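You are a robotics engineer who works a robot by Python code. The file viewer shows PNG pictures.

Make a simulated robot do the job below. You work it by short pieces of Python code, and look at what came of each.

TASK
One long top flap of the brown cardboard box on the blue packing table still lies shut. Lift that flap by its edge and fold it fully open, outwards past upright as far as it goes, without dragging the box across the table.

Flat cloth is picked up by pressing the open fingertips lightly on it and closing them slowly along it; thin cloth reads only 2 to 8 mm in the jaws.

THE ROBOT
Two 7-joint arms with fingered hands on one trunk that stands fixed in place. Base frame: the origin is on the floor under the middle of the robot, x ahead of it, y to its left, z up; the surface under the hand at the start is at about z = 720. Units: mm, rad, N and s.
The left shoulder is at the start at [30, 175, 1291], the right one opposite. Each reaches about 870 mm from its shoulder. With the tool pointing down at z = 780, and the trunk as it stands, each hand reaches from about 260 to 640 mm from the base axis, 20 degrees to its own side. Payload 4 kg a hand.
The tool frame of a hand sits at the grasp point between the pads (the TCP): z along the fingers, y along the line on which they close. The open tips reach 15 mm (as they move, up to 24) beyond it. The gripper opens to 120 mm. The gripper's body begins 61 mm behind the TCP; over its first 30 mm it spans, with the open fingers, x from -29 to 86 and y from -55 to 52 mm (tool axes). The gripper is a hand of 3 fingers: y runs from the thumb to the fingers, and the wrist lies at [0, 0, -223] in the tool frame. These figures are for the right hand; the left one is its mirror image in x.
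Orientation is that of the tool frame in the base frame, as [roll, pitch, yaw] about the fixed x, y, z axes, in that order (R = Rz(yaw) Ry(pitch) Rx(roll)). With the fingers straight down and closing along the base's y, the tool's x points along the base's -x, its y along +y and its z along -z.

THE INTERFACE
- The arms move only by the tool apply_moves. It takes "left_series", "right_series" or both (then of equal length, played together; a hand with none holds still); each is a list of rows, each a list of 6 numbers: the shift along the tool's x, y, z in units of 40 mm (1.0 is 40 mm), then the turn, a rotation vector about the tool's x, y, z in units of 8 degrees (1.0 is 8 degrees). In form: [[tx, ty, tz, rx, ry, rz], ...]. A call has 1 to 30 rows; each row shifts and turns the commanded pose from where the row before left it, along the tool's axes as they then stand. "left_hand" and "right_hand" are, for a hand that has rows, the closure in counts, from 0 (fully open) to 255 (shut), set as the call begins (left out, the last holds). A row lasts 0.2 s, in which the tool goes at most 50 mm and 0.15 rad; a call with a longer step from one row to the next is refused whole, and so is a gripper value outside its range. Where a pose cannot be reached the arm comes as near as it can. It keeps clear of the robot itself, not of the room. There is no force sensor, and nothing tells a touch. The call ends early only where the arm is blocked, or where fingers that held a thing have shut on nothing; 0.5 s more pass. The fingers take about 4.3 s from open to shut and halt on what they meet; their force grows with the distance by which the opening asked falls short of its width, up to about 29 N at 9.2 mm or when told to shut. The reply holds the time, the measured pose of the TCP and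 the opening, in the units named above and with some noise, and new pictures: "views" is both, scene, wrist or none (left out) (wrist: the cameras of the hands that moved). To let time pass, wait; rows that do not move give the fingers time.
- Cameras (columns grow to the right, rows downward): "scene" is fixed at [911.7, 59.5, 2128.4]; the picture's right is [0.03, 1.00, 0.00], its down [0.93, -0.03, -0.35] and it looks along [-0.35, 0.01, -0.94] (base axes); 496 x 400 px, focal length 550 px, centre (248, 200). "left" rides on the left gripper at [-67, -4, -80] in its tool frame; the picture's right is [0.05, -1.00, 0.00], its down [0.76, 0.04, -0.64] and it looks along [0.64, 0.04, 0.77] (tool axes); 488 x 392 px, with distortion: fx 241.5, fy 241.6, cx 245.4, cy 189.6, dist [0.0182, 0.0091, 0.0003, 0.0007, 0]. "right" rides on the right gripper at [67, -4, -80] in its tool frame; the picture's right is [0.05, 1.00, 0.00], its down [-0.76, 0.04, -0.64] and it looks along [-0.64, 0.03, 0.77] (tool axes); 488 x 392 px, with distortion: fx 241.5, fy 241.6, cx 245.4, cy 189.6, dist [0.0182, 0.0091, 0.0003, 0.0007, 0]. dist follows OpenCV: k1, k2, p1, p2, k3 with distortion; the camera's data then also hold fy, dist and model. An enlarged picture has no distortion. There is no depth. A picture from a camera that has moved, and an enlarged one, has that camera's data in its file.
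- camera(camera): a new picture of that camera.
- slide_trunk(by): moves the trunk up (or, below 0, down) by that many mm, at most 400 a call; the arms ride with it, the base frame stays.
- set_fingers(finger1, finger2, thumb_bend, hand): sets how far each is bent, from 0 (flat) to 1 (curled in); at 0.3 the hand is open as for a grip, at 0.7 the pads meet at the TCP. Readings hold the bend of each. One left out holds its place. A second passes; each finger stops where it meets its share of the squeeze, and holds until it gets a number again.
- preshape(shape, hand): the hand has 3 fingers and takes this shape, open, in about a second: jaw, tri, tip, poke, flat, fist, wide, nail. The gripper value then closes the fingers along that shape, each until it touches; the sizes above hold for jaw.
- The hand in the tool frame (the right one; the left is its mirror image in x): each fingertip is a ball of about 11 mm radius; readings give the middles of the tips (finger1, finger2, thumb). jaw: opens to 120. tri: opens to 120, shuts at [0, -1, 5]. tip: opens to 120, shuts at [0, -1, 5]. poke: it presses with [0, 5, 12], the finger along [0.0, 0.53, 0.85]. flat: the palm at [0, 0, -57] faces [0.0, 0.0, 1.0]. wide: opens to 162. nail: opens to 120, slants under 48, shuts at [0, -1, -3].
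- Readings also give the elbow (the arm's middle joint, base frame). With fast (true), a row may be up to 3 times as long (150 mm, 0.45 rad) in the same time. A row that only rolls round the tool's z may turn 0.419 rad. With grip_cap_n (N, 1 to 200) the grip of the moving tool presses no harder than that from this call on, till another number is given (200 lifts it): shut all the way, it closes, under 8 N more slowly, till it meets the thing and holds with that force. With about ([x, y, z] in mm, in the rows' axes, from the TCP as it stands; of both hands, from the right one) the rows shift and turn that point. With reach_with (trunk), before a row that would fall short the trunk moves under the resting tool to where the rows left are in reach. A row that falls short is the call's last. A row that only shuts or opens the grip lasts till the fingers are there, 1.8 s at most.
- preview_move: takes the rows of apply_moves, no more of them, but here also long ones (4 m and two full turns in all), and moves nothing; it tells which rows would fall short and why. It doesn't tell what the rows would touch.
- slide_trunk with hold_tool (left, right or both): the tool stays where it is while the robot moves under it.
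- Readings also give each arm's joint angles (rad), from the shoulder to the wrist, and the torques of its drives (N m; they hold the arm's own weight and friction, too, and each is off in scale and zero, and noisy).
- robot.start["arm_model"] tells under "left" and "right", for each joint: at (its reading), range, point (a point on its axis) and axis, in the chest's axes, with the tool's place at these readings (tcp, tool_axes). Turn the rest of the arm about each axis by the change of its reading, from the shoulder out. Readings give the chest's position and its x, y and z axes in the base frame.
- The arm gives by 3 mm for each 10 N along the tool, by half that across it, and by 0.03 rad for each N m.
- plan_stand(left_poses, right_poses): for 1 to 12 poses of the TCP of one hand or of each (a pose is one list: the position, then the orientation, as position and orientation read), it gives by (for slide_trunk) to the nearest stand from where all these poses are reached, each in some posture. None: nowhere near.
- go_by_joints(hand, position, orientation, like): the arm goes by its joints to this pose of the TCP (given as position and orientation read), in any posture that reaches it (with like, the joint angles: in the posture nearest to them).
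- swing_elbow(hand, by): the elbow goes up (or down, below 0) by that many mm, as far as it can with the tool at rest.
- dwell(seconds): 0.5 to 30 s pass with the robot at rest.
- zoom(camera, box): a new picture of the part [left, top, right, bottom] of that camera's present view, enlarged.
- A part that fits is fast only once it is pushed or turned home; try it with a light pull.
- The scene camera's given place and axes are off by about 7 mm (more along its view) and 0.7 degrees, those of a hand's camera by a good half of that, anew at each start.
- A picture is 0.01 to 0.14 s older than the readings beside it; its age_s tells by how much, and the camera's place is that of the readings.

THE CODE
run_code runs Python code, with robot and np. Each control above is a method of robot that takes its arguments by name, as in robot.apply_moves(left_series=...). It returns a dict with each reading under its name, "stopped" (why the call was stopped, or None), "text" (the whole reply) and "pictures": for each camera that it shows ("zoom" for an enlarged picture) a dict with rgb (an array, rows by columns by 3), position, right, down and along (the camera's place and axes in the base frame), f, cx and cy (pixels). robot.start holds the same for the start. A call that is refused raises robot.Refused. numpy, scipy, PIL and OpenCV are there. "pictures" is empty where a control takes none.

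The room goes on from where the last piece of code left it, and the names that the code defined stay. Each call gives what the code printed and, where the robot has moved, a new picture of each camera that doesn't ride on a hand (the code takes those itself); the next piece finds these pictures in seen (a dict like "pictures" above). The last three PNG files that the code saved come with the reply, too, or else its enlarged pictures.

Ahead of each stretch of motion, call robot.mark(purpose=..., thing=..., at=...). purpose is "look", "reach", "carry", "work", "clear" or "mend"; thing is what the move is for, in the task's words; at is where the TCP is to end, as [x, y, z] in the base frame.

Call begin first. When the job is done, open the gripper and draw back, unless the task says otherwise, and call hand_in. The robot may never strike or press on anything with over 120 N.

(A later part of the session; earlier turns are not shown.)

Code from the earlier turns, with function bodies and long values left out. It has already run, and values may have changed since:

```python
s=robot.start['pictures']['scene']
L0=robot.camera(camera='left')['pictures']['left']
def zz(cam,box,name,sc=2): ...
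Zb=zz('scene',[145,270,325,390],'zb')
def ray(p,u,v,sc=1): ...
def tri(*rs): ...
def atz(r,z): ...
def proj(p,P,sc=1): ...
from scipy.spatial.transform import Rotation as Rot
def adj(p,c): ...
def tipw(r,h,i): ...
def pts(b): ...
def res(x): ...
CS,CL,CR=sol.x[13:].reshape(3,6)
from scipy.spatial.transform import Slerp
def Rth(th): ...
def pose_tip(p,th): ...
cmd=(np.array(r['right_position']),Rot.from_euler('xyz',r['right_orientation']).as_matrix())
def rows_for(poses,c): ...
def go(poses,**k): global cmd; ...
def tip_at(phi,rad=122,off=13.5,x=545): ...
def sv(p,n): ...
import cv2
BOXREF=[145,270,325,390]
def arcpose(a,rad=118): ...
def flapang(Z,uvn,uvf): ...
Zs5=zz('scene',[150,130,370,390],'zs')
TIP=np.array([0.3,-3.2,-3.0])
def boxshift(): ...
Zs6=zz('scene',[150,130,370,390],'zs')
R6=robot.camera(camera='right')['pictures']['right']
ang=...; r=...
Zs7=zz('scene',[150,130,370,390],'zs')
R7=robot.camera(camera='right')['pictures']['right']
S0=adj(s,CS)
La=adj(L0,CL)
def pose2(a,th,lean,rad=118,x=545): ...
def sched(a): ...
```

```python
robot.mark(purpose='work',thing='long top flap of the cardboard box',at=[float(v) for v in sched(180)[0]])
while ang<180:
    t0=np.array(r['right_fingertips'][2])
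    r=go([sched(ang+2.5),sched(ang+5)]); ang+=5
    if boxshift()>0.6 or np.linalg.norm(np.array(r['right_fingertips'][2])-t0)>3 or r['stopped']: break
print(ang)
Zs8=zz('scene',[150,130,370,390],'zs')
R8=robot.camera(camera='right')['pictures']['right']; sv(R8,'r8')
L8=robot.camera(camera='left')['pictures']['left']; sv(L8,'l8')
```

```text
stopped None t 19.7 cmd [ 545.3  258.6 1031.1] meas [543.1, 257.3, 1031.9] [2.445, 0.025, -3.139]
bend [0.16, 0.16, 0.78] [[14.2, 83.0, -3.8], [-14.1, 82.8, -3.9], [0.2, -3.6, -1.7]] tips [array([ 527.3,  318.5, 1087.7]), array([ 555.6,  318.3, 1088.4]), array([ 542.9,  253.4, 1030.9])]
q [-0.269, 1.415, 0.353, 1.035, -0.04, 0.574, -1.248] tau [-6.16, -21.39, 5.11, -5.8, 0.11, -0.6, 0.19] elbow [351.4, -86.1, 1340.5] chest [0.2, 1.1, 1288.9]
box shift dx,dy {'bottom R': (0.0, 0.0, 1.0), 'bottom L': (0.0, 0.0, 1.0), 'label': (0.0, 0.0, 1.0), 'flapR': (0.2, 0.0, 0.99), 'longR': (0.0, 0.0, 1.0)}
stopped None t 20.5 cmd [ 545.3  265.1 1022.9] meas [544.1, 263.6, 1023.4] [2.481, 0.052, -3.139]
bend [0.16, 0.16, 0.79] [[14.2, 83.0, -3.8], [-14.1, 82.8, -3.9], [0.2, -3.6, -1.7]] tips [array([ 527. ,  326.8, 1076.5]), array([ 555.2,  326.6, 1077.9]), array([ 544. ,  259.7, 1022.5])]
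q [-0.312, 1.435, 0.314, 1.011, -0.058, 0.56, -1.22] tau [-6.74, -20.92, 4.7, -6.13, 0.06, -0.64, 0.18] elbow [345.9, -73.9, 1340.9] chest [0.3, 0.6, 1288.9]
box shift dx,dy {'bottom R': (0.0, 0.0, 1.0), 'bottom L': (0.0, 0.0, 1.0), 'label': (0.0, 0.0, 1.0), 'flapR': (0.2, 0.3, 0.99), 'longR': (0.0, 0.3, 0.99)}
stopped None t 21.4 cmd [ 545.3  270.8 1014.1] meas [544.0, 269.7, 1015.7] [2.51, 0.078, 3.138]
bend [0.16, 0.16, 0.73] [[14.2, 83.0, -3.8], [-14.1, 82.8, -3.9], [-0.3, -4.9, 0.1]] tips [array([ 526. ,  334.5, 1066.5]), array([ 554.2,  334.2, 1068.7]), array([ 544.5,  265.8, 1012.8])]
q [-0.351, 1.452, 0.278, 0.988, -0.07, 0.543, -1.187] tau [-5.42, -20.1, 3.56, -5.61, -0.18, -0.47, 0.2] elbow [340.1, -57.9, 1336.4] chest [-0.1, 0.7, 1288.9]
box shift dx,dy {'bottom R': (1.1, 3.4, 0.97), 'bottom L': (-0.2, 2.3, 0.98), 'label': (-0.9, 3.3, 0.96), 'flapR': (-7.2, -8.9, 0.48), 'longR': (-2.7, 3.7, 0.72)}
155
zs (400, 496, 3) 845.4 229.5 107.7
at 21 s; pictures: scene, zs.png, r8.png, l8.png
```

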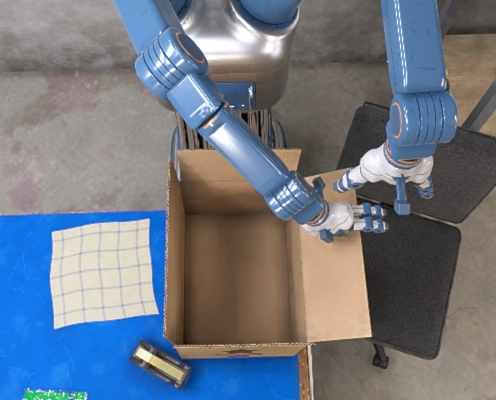

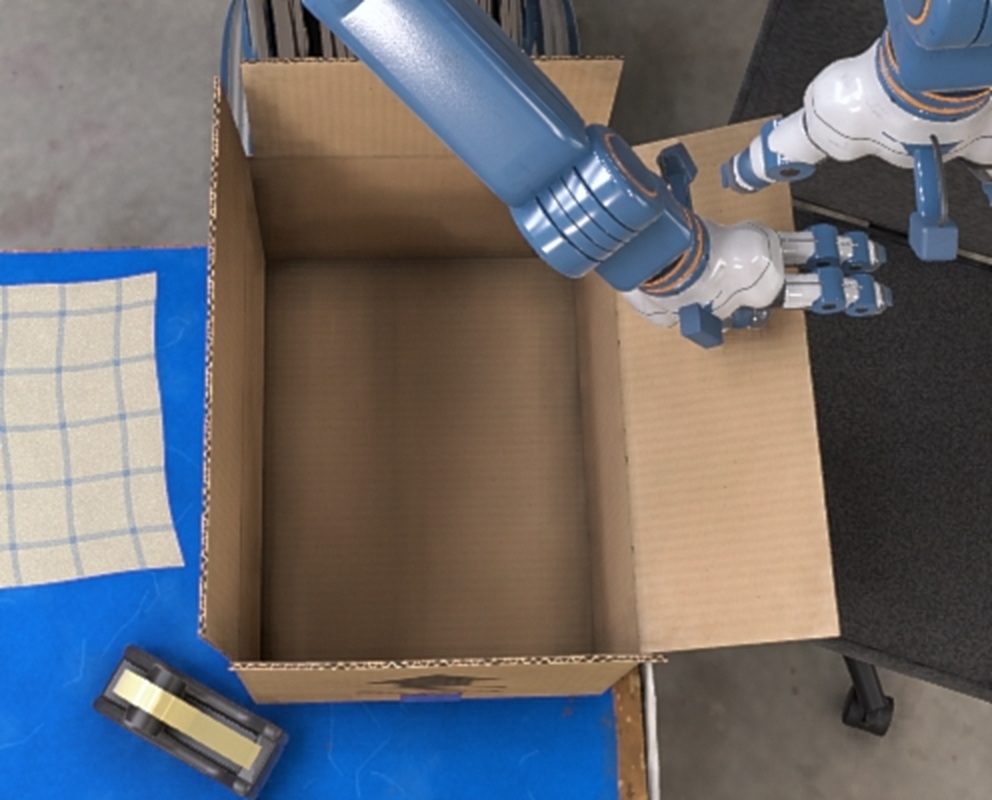

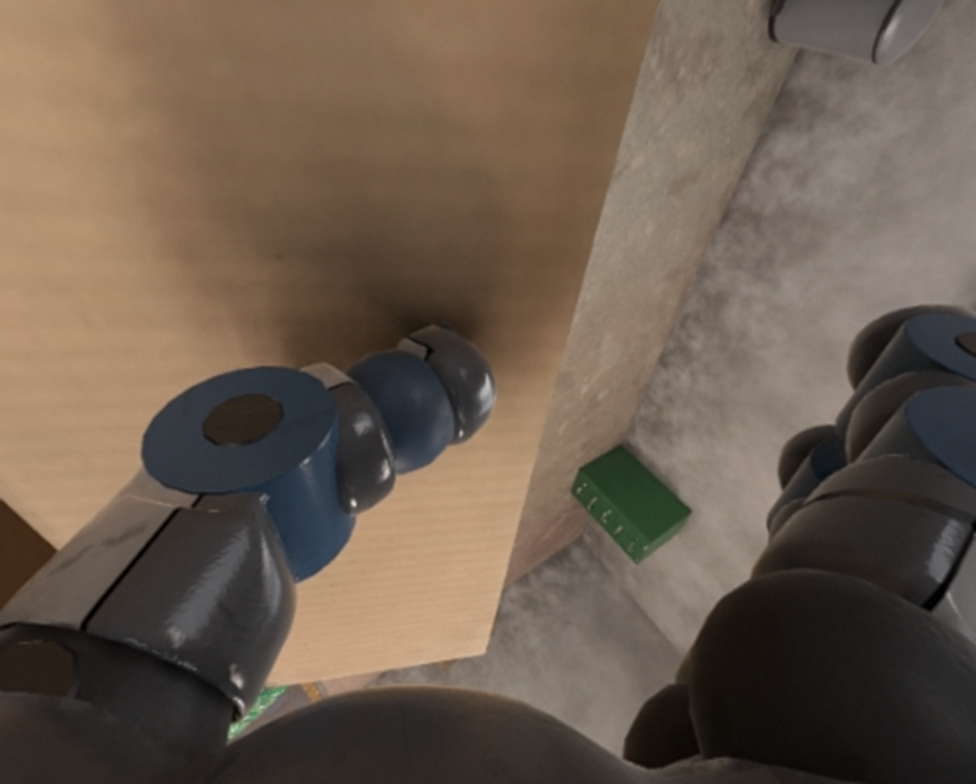

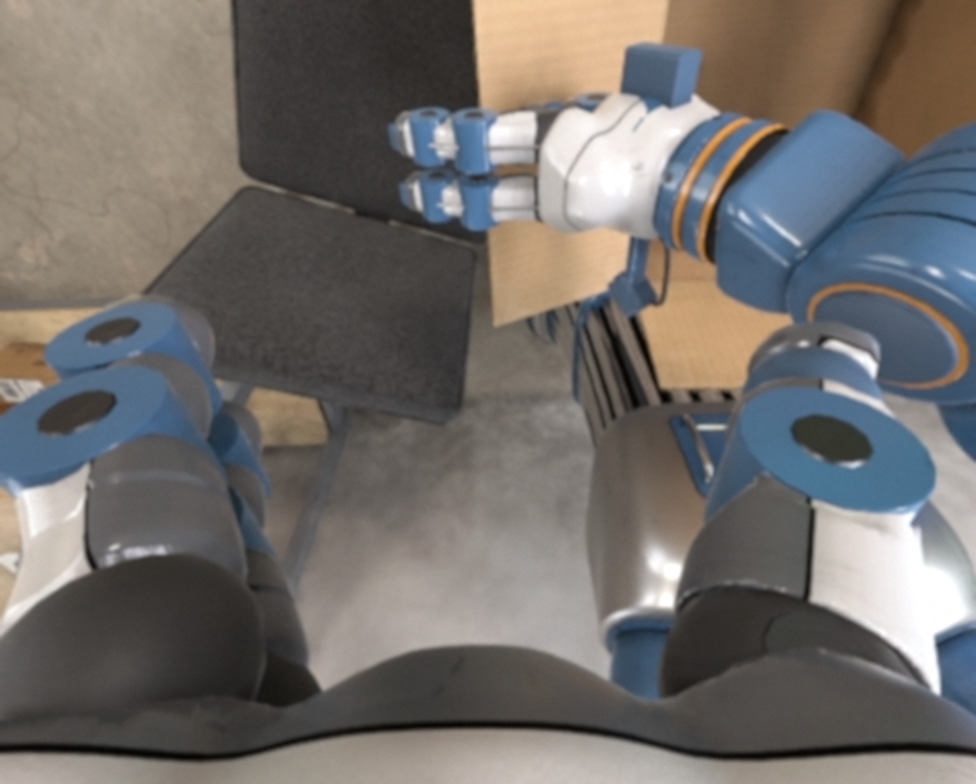

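```python
Rn=cmd[1]
P9=[(tip_at(a,118,13)-Rn@TIP,Rn) for a in (154,153,152,151,150,149,147,143,138)]
robot.mark(purpose='clear',thing='long top flap of the cardboard box',at=[float(v) for v in P9[-1][0]])
r=go(P9); boxshift()
Zs9=zz('scene',[150,130,370,390],'zs')
R9=robot.camera(camera='right')['pictures']['right']; sv(R9,'r9')
L9=robot.camera(camera='left')['pictures']['left']; sv(L9,'l9')
```

```text
stopped None t 23.8 cmd [ 545.3  248.3 1041.1] meas [544.4, 247.6, 1043.1] [2.513, 0.078, 3.137]
bend [0.16, 0.16, 0.79] [[14.2, 83.0, -3.8], [-14.1, 82.8, -3.9], [-0.2, -9.6, 0.3]] tips [array([ 526.5,  312.6, 1093.7]), array([ 554.7,  312.2, 1095.9]), array([ 545. ,  240. , 1037.2])]
q [-0.318, 1.347, 0.283, 1.107, -0.072, 0.532, -1.189] tau [-6.11, -21.39, 4.43, -6.4, 0.04, -0.67, 0.12] elbow [341.4, -81.0, 1367.7] chest [0.5, 1.2, 1288.9]
box shift dx,dy {'bottom R': (0.0, 0.2, 1.0), 'bottom L': (0.0, 0.2, 1.0), 'label': (0.0, -0.7, 0.99), 'flapR': (0.0, 0.0, 1.0), 'longR': (-0.2, 0.0, 0.99)}
zs (400, 496, 3) 845.4 229.5 107.7
at 24 s; pictures: scene, zs.png, r9.png, l9.png
```

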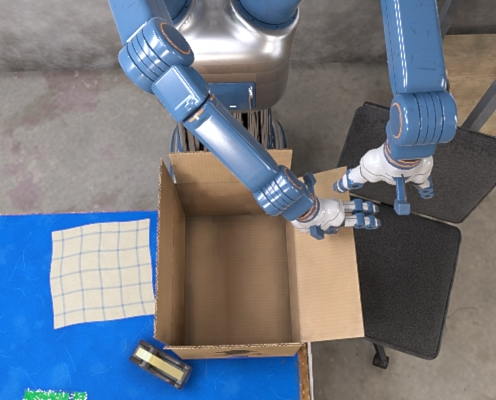

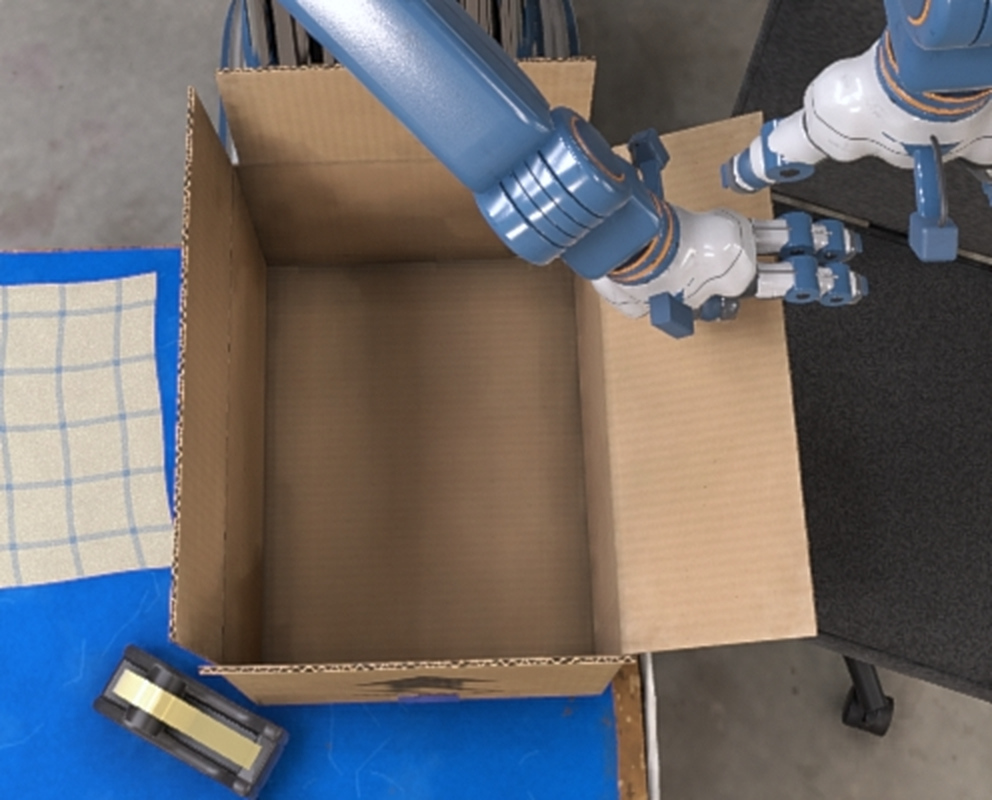

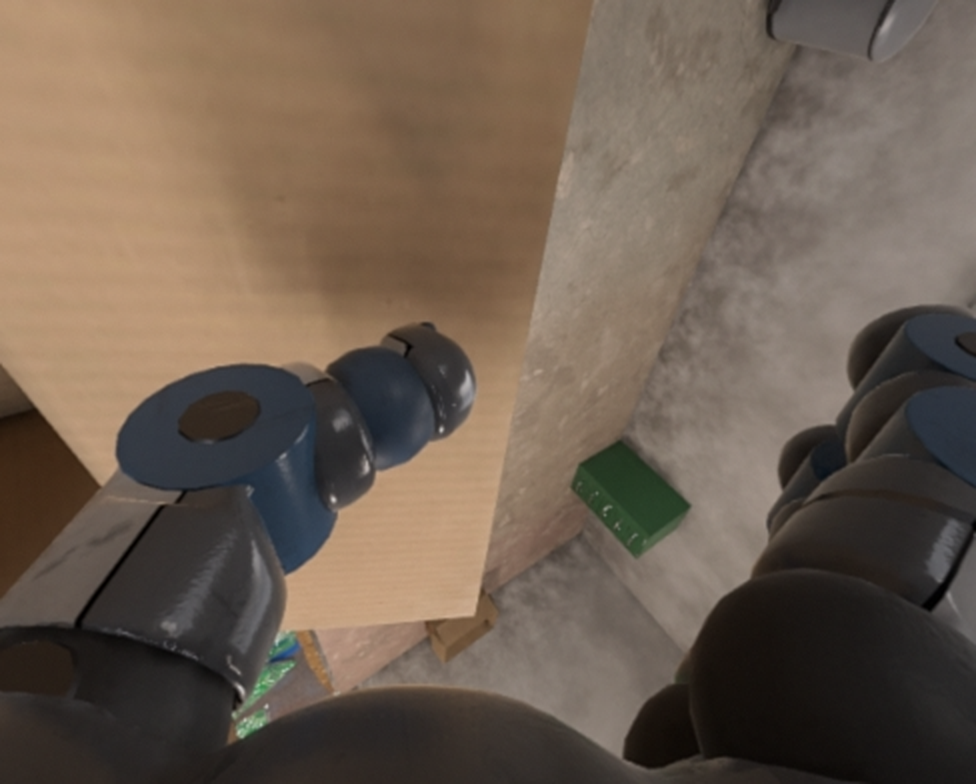

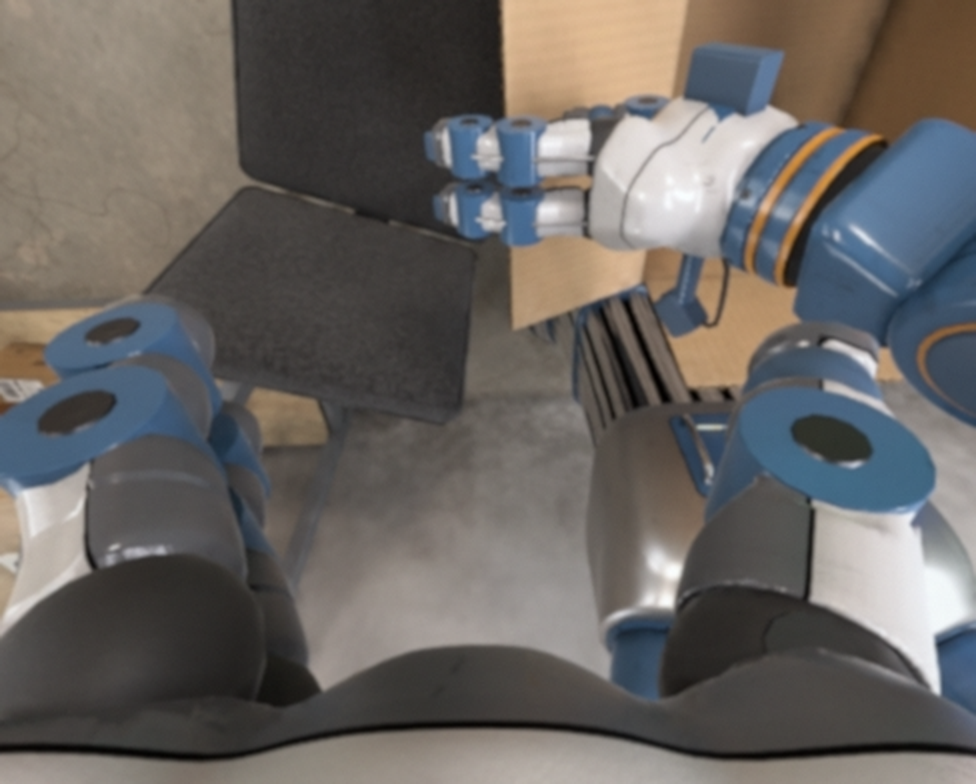

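```python
print(flapang(Zs9,(761,112),(816,635)))
p0=cmd[0]; p3=np.array([535,-20,1220.]); p1=p0+[0,-40,55]; p2=p3+[0,110,-40]
sl=Slerp([0,1],Rot.from_matrix([cmd[1],Rth(10)]))
ss=np.linspace(0,1,13)[1:]; ss=0.5*ss+0.5*(3*ss**2-2*ss**3)
PA=[((1-s)**3*p0+3*(1-s)**2*s*p1+3*(1-s)*s*s*p2+s**3*p3,sl(min(s,1)).as_matrix()) for s in ss]
pv=robot.preview_move(right_series=rows_for(PA,cmd))['text']; print(pv)
if 'every row is in reach' in pv:
    robot.mark(purpose='clear',thing='long top flap of the cardboard box',at=[float(v) for v in p3])
    r=go(PA,right_hand=0); print(r['right_finger_gap']); boxshift()
    ZsA=zz('scene',[150,130,370,390],'zs')
    LA=robot.camera(camera='left')['pictures']['left']; sv(LA,'lA')
```

```text
[(np.float64(151.1), np.float64(1.2)), (np.float64(150.8), np.float64(0.1))]
every row is in reach
right fingertips at the last pose, as now bent (base frame): [[519.0, 60.0, 1239.0], [549.0, 60.0, 1239.0], [534.0, -30.0, 1219.0]]
stopped None t 26.6 cmd [ 535.  -20. 1220.] meas [534.2, -20.7, 1221.1] [2.965, -0.001, -3.139]
bend [0.3, 0.3, 0.26] [[14.7, 71.0, 4.7], [-14.4, 71.3, 5.1], [-0.1, -72.3, 2.7]] tips [array([ 519.3,   50. , 1229. ]), array([ 548.4,   50.4, 1228.6]), array([ 534.5,  -91.4, 1205.7])]
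q [-0.288, 0.716, 0.028, 1.393, -0.206, 1.098, -1.162] tau [-5.69, -17.0, 3.05, -7.99, -0.2, -0.18, 0.17] elbow [263.7, -186.7, 1528.6] chest [0.6, -0.3, 1290.3]
119.5
box shift dx,dy {'bottom R': (0.0, 0.2, 1.0), 'bottom L': (0.0, 0.2, 1.0), 'label': (0.0, -0.7, 0.99), 'flapR': (0.0, 0.0, 1.0), 'longR': (-0.2, 0.0, 0.99)}
zs (400, 496, 3) 845.4 229.5 107.7
at 27 s; pictures: scene, zs.png, lA.png
```

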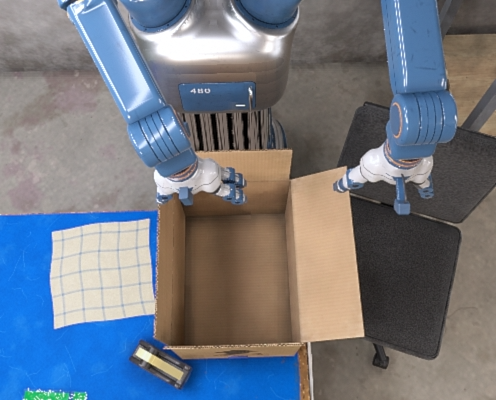

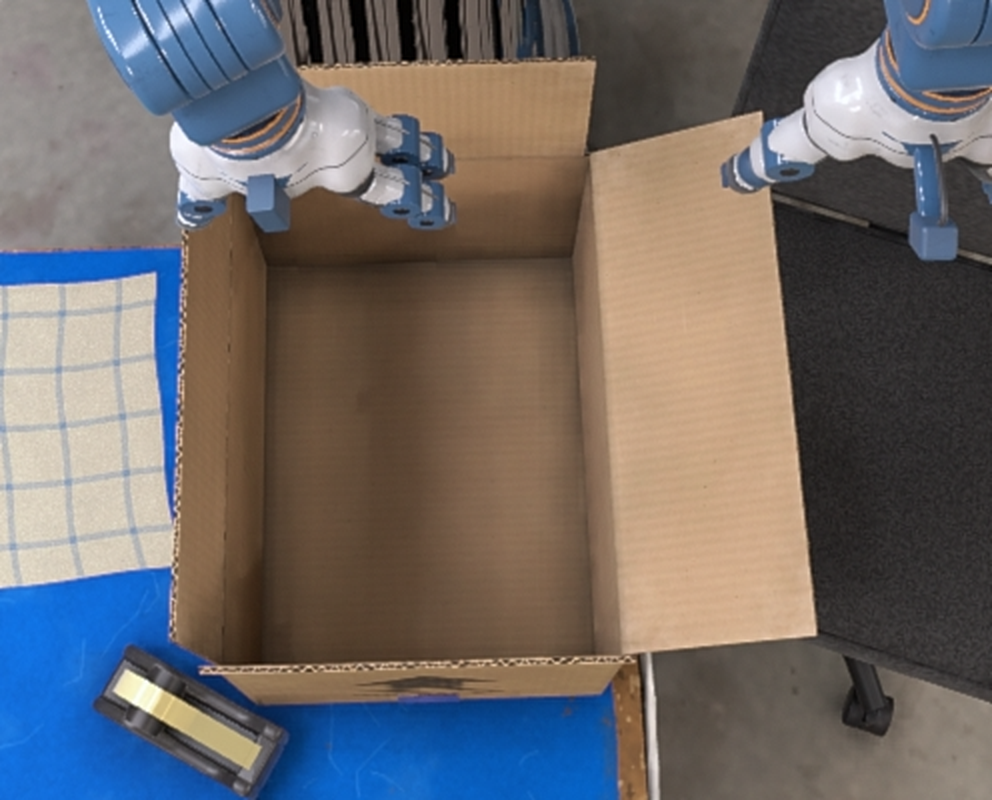

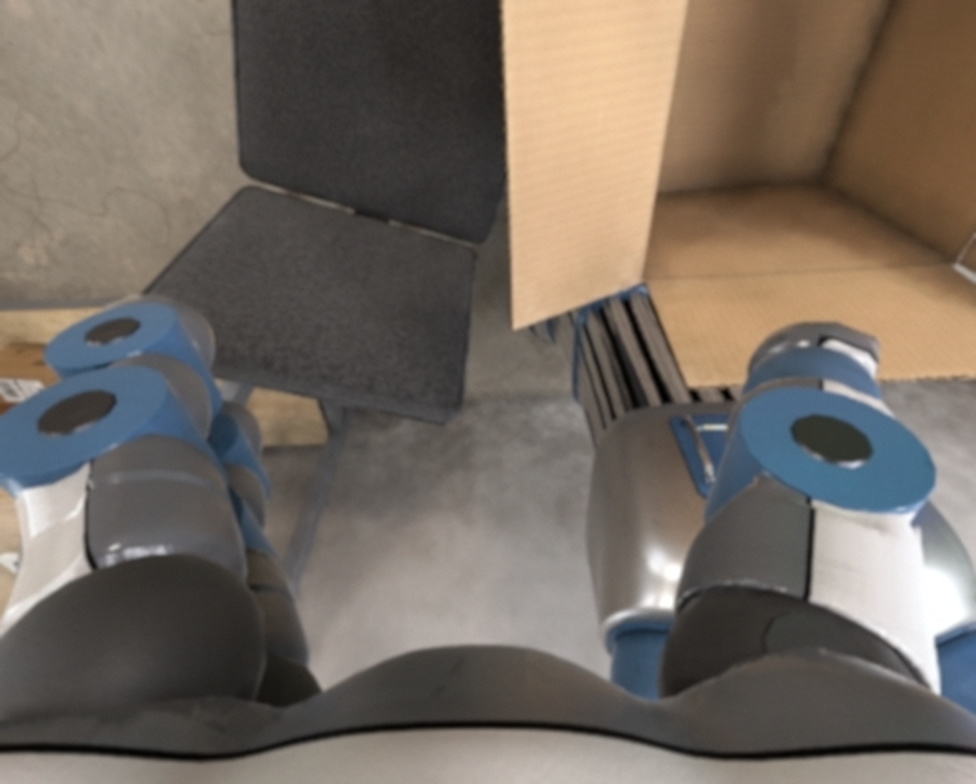

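Request:
hand_in()

```text
Handed in.
```

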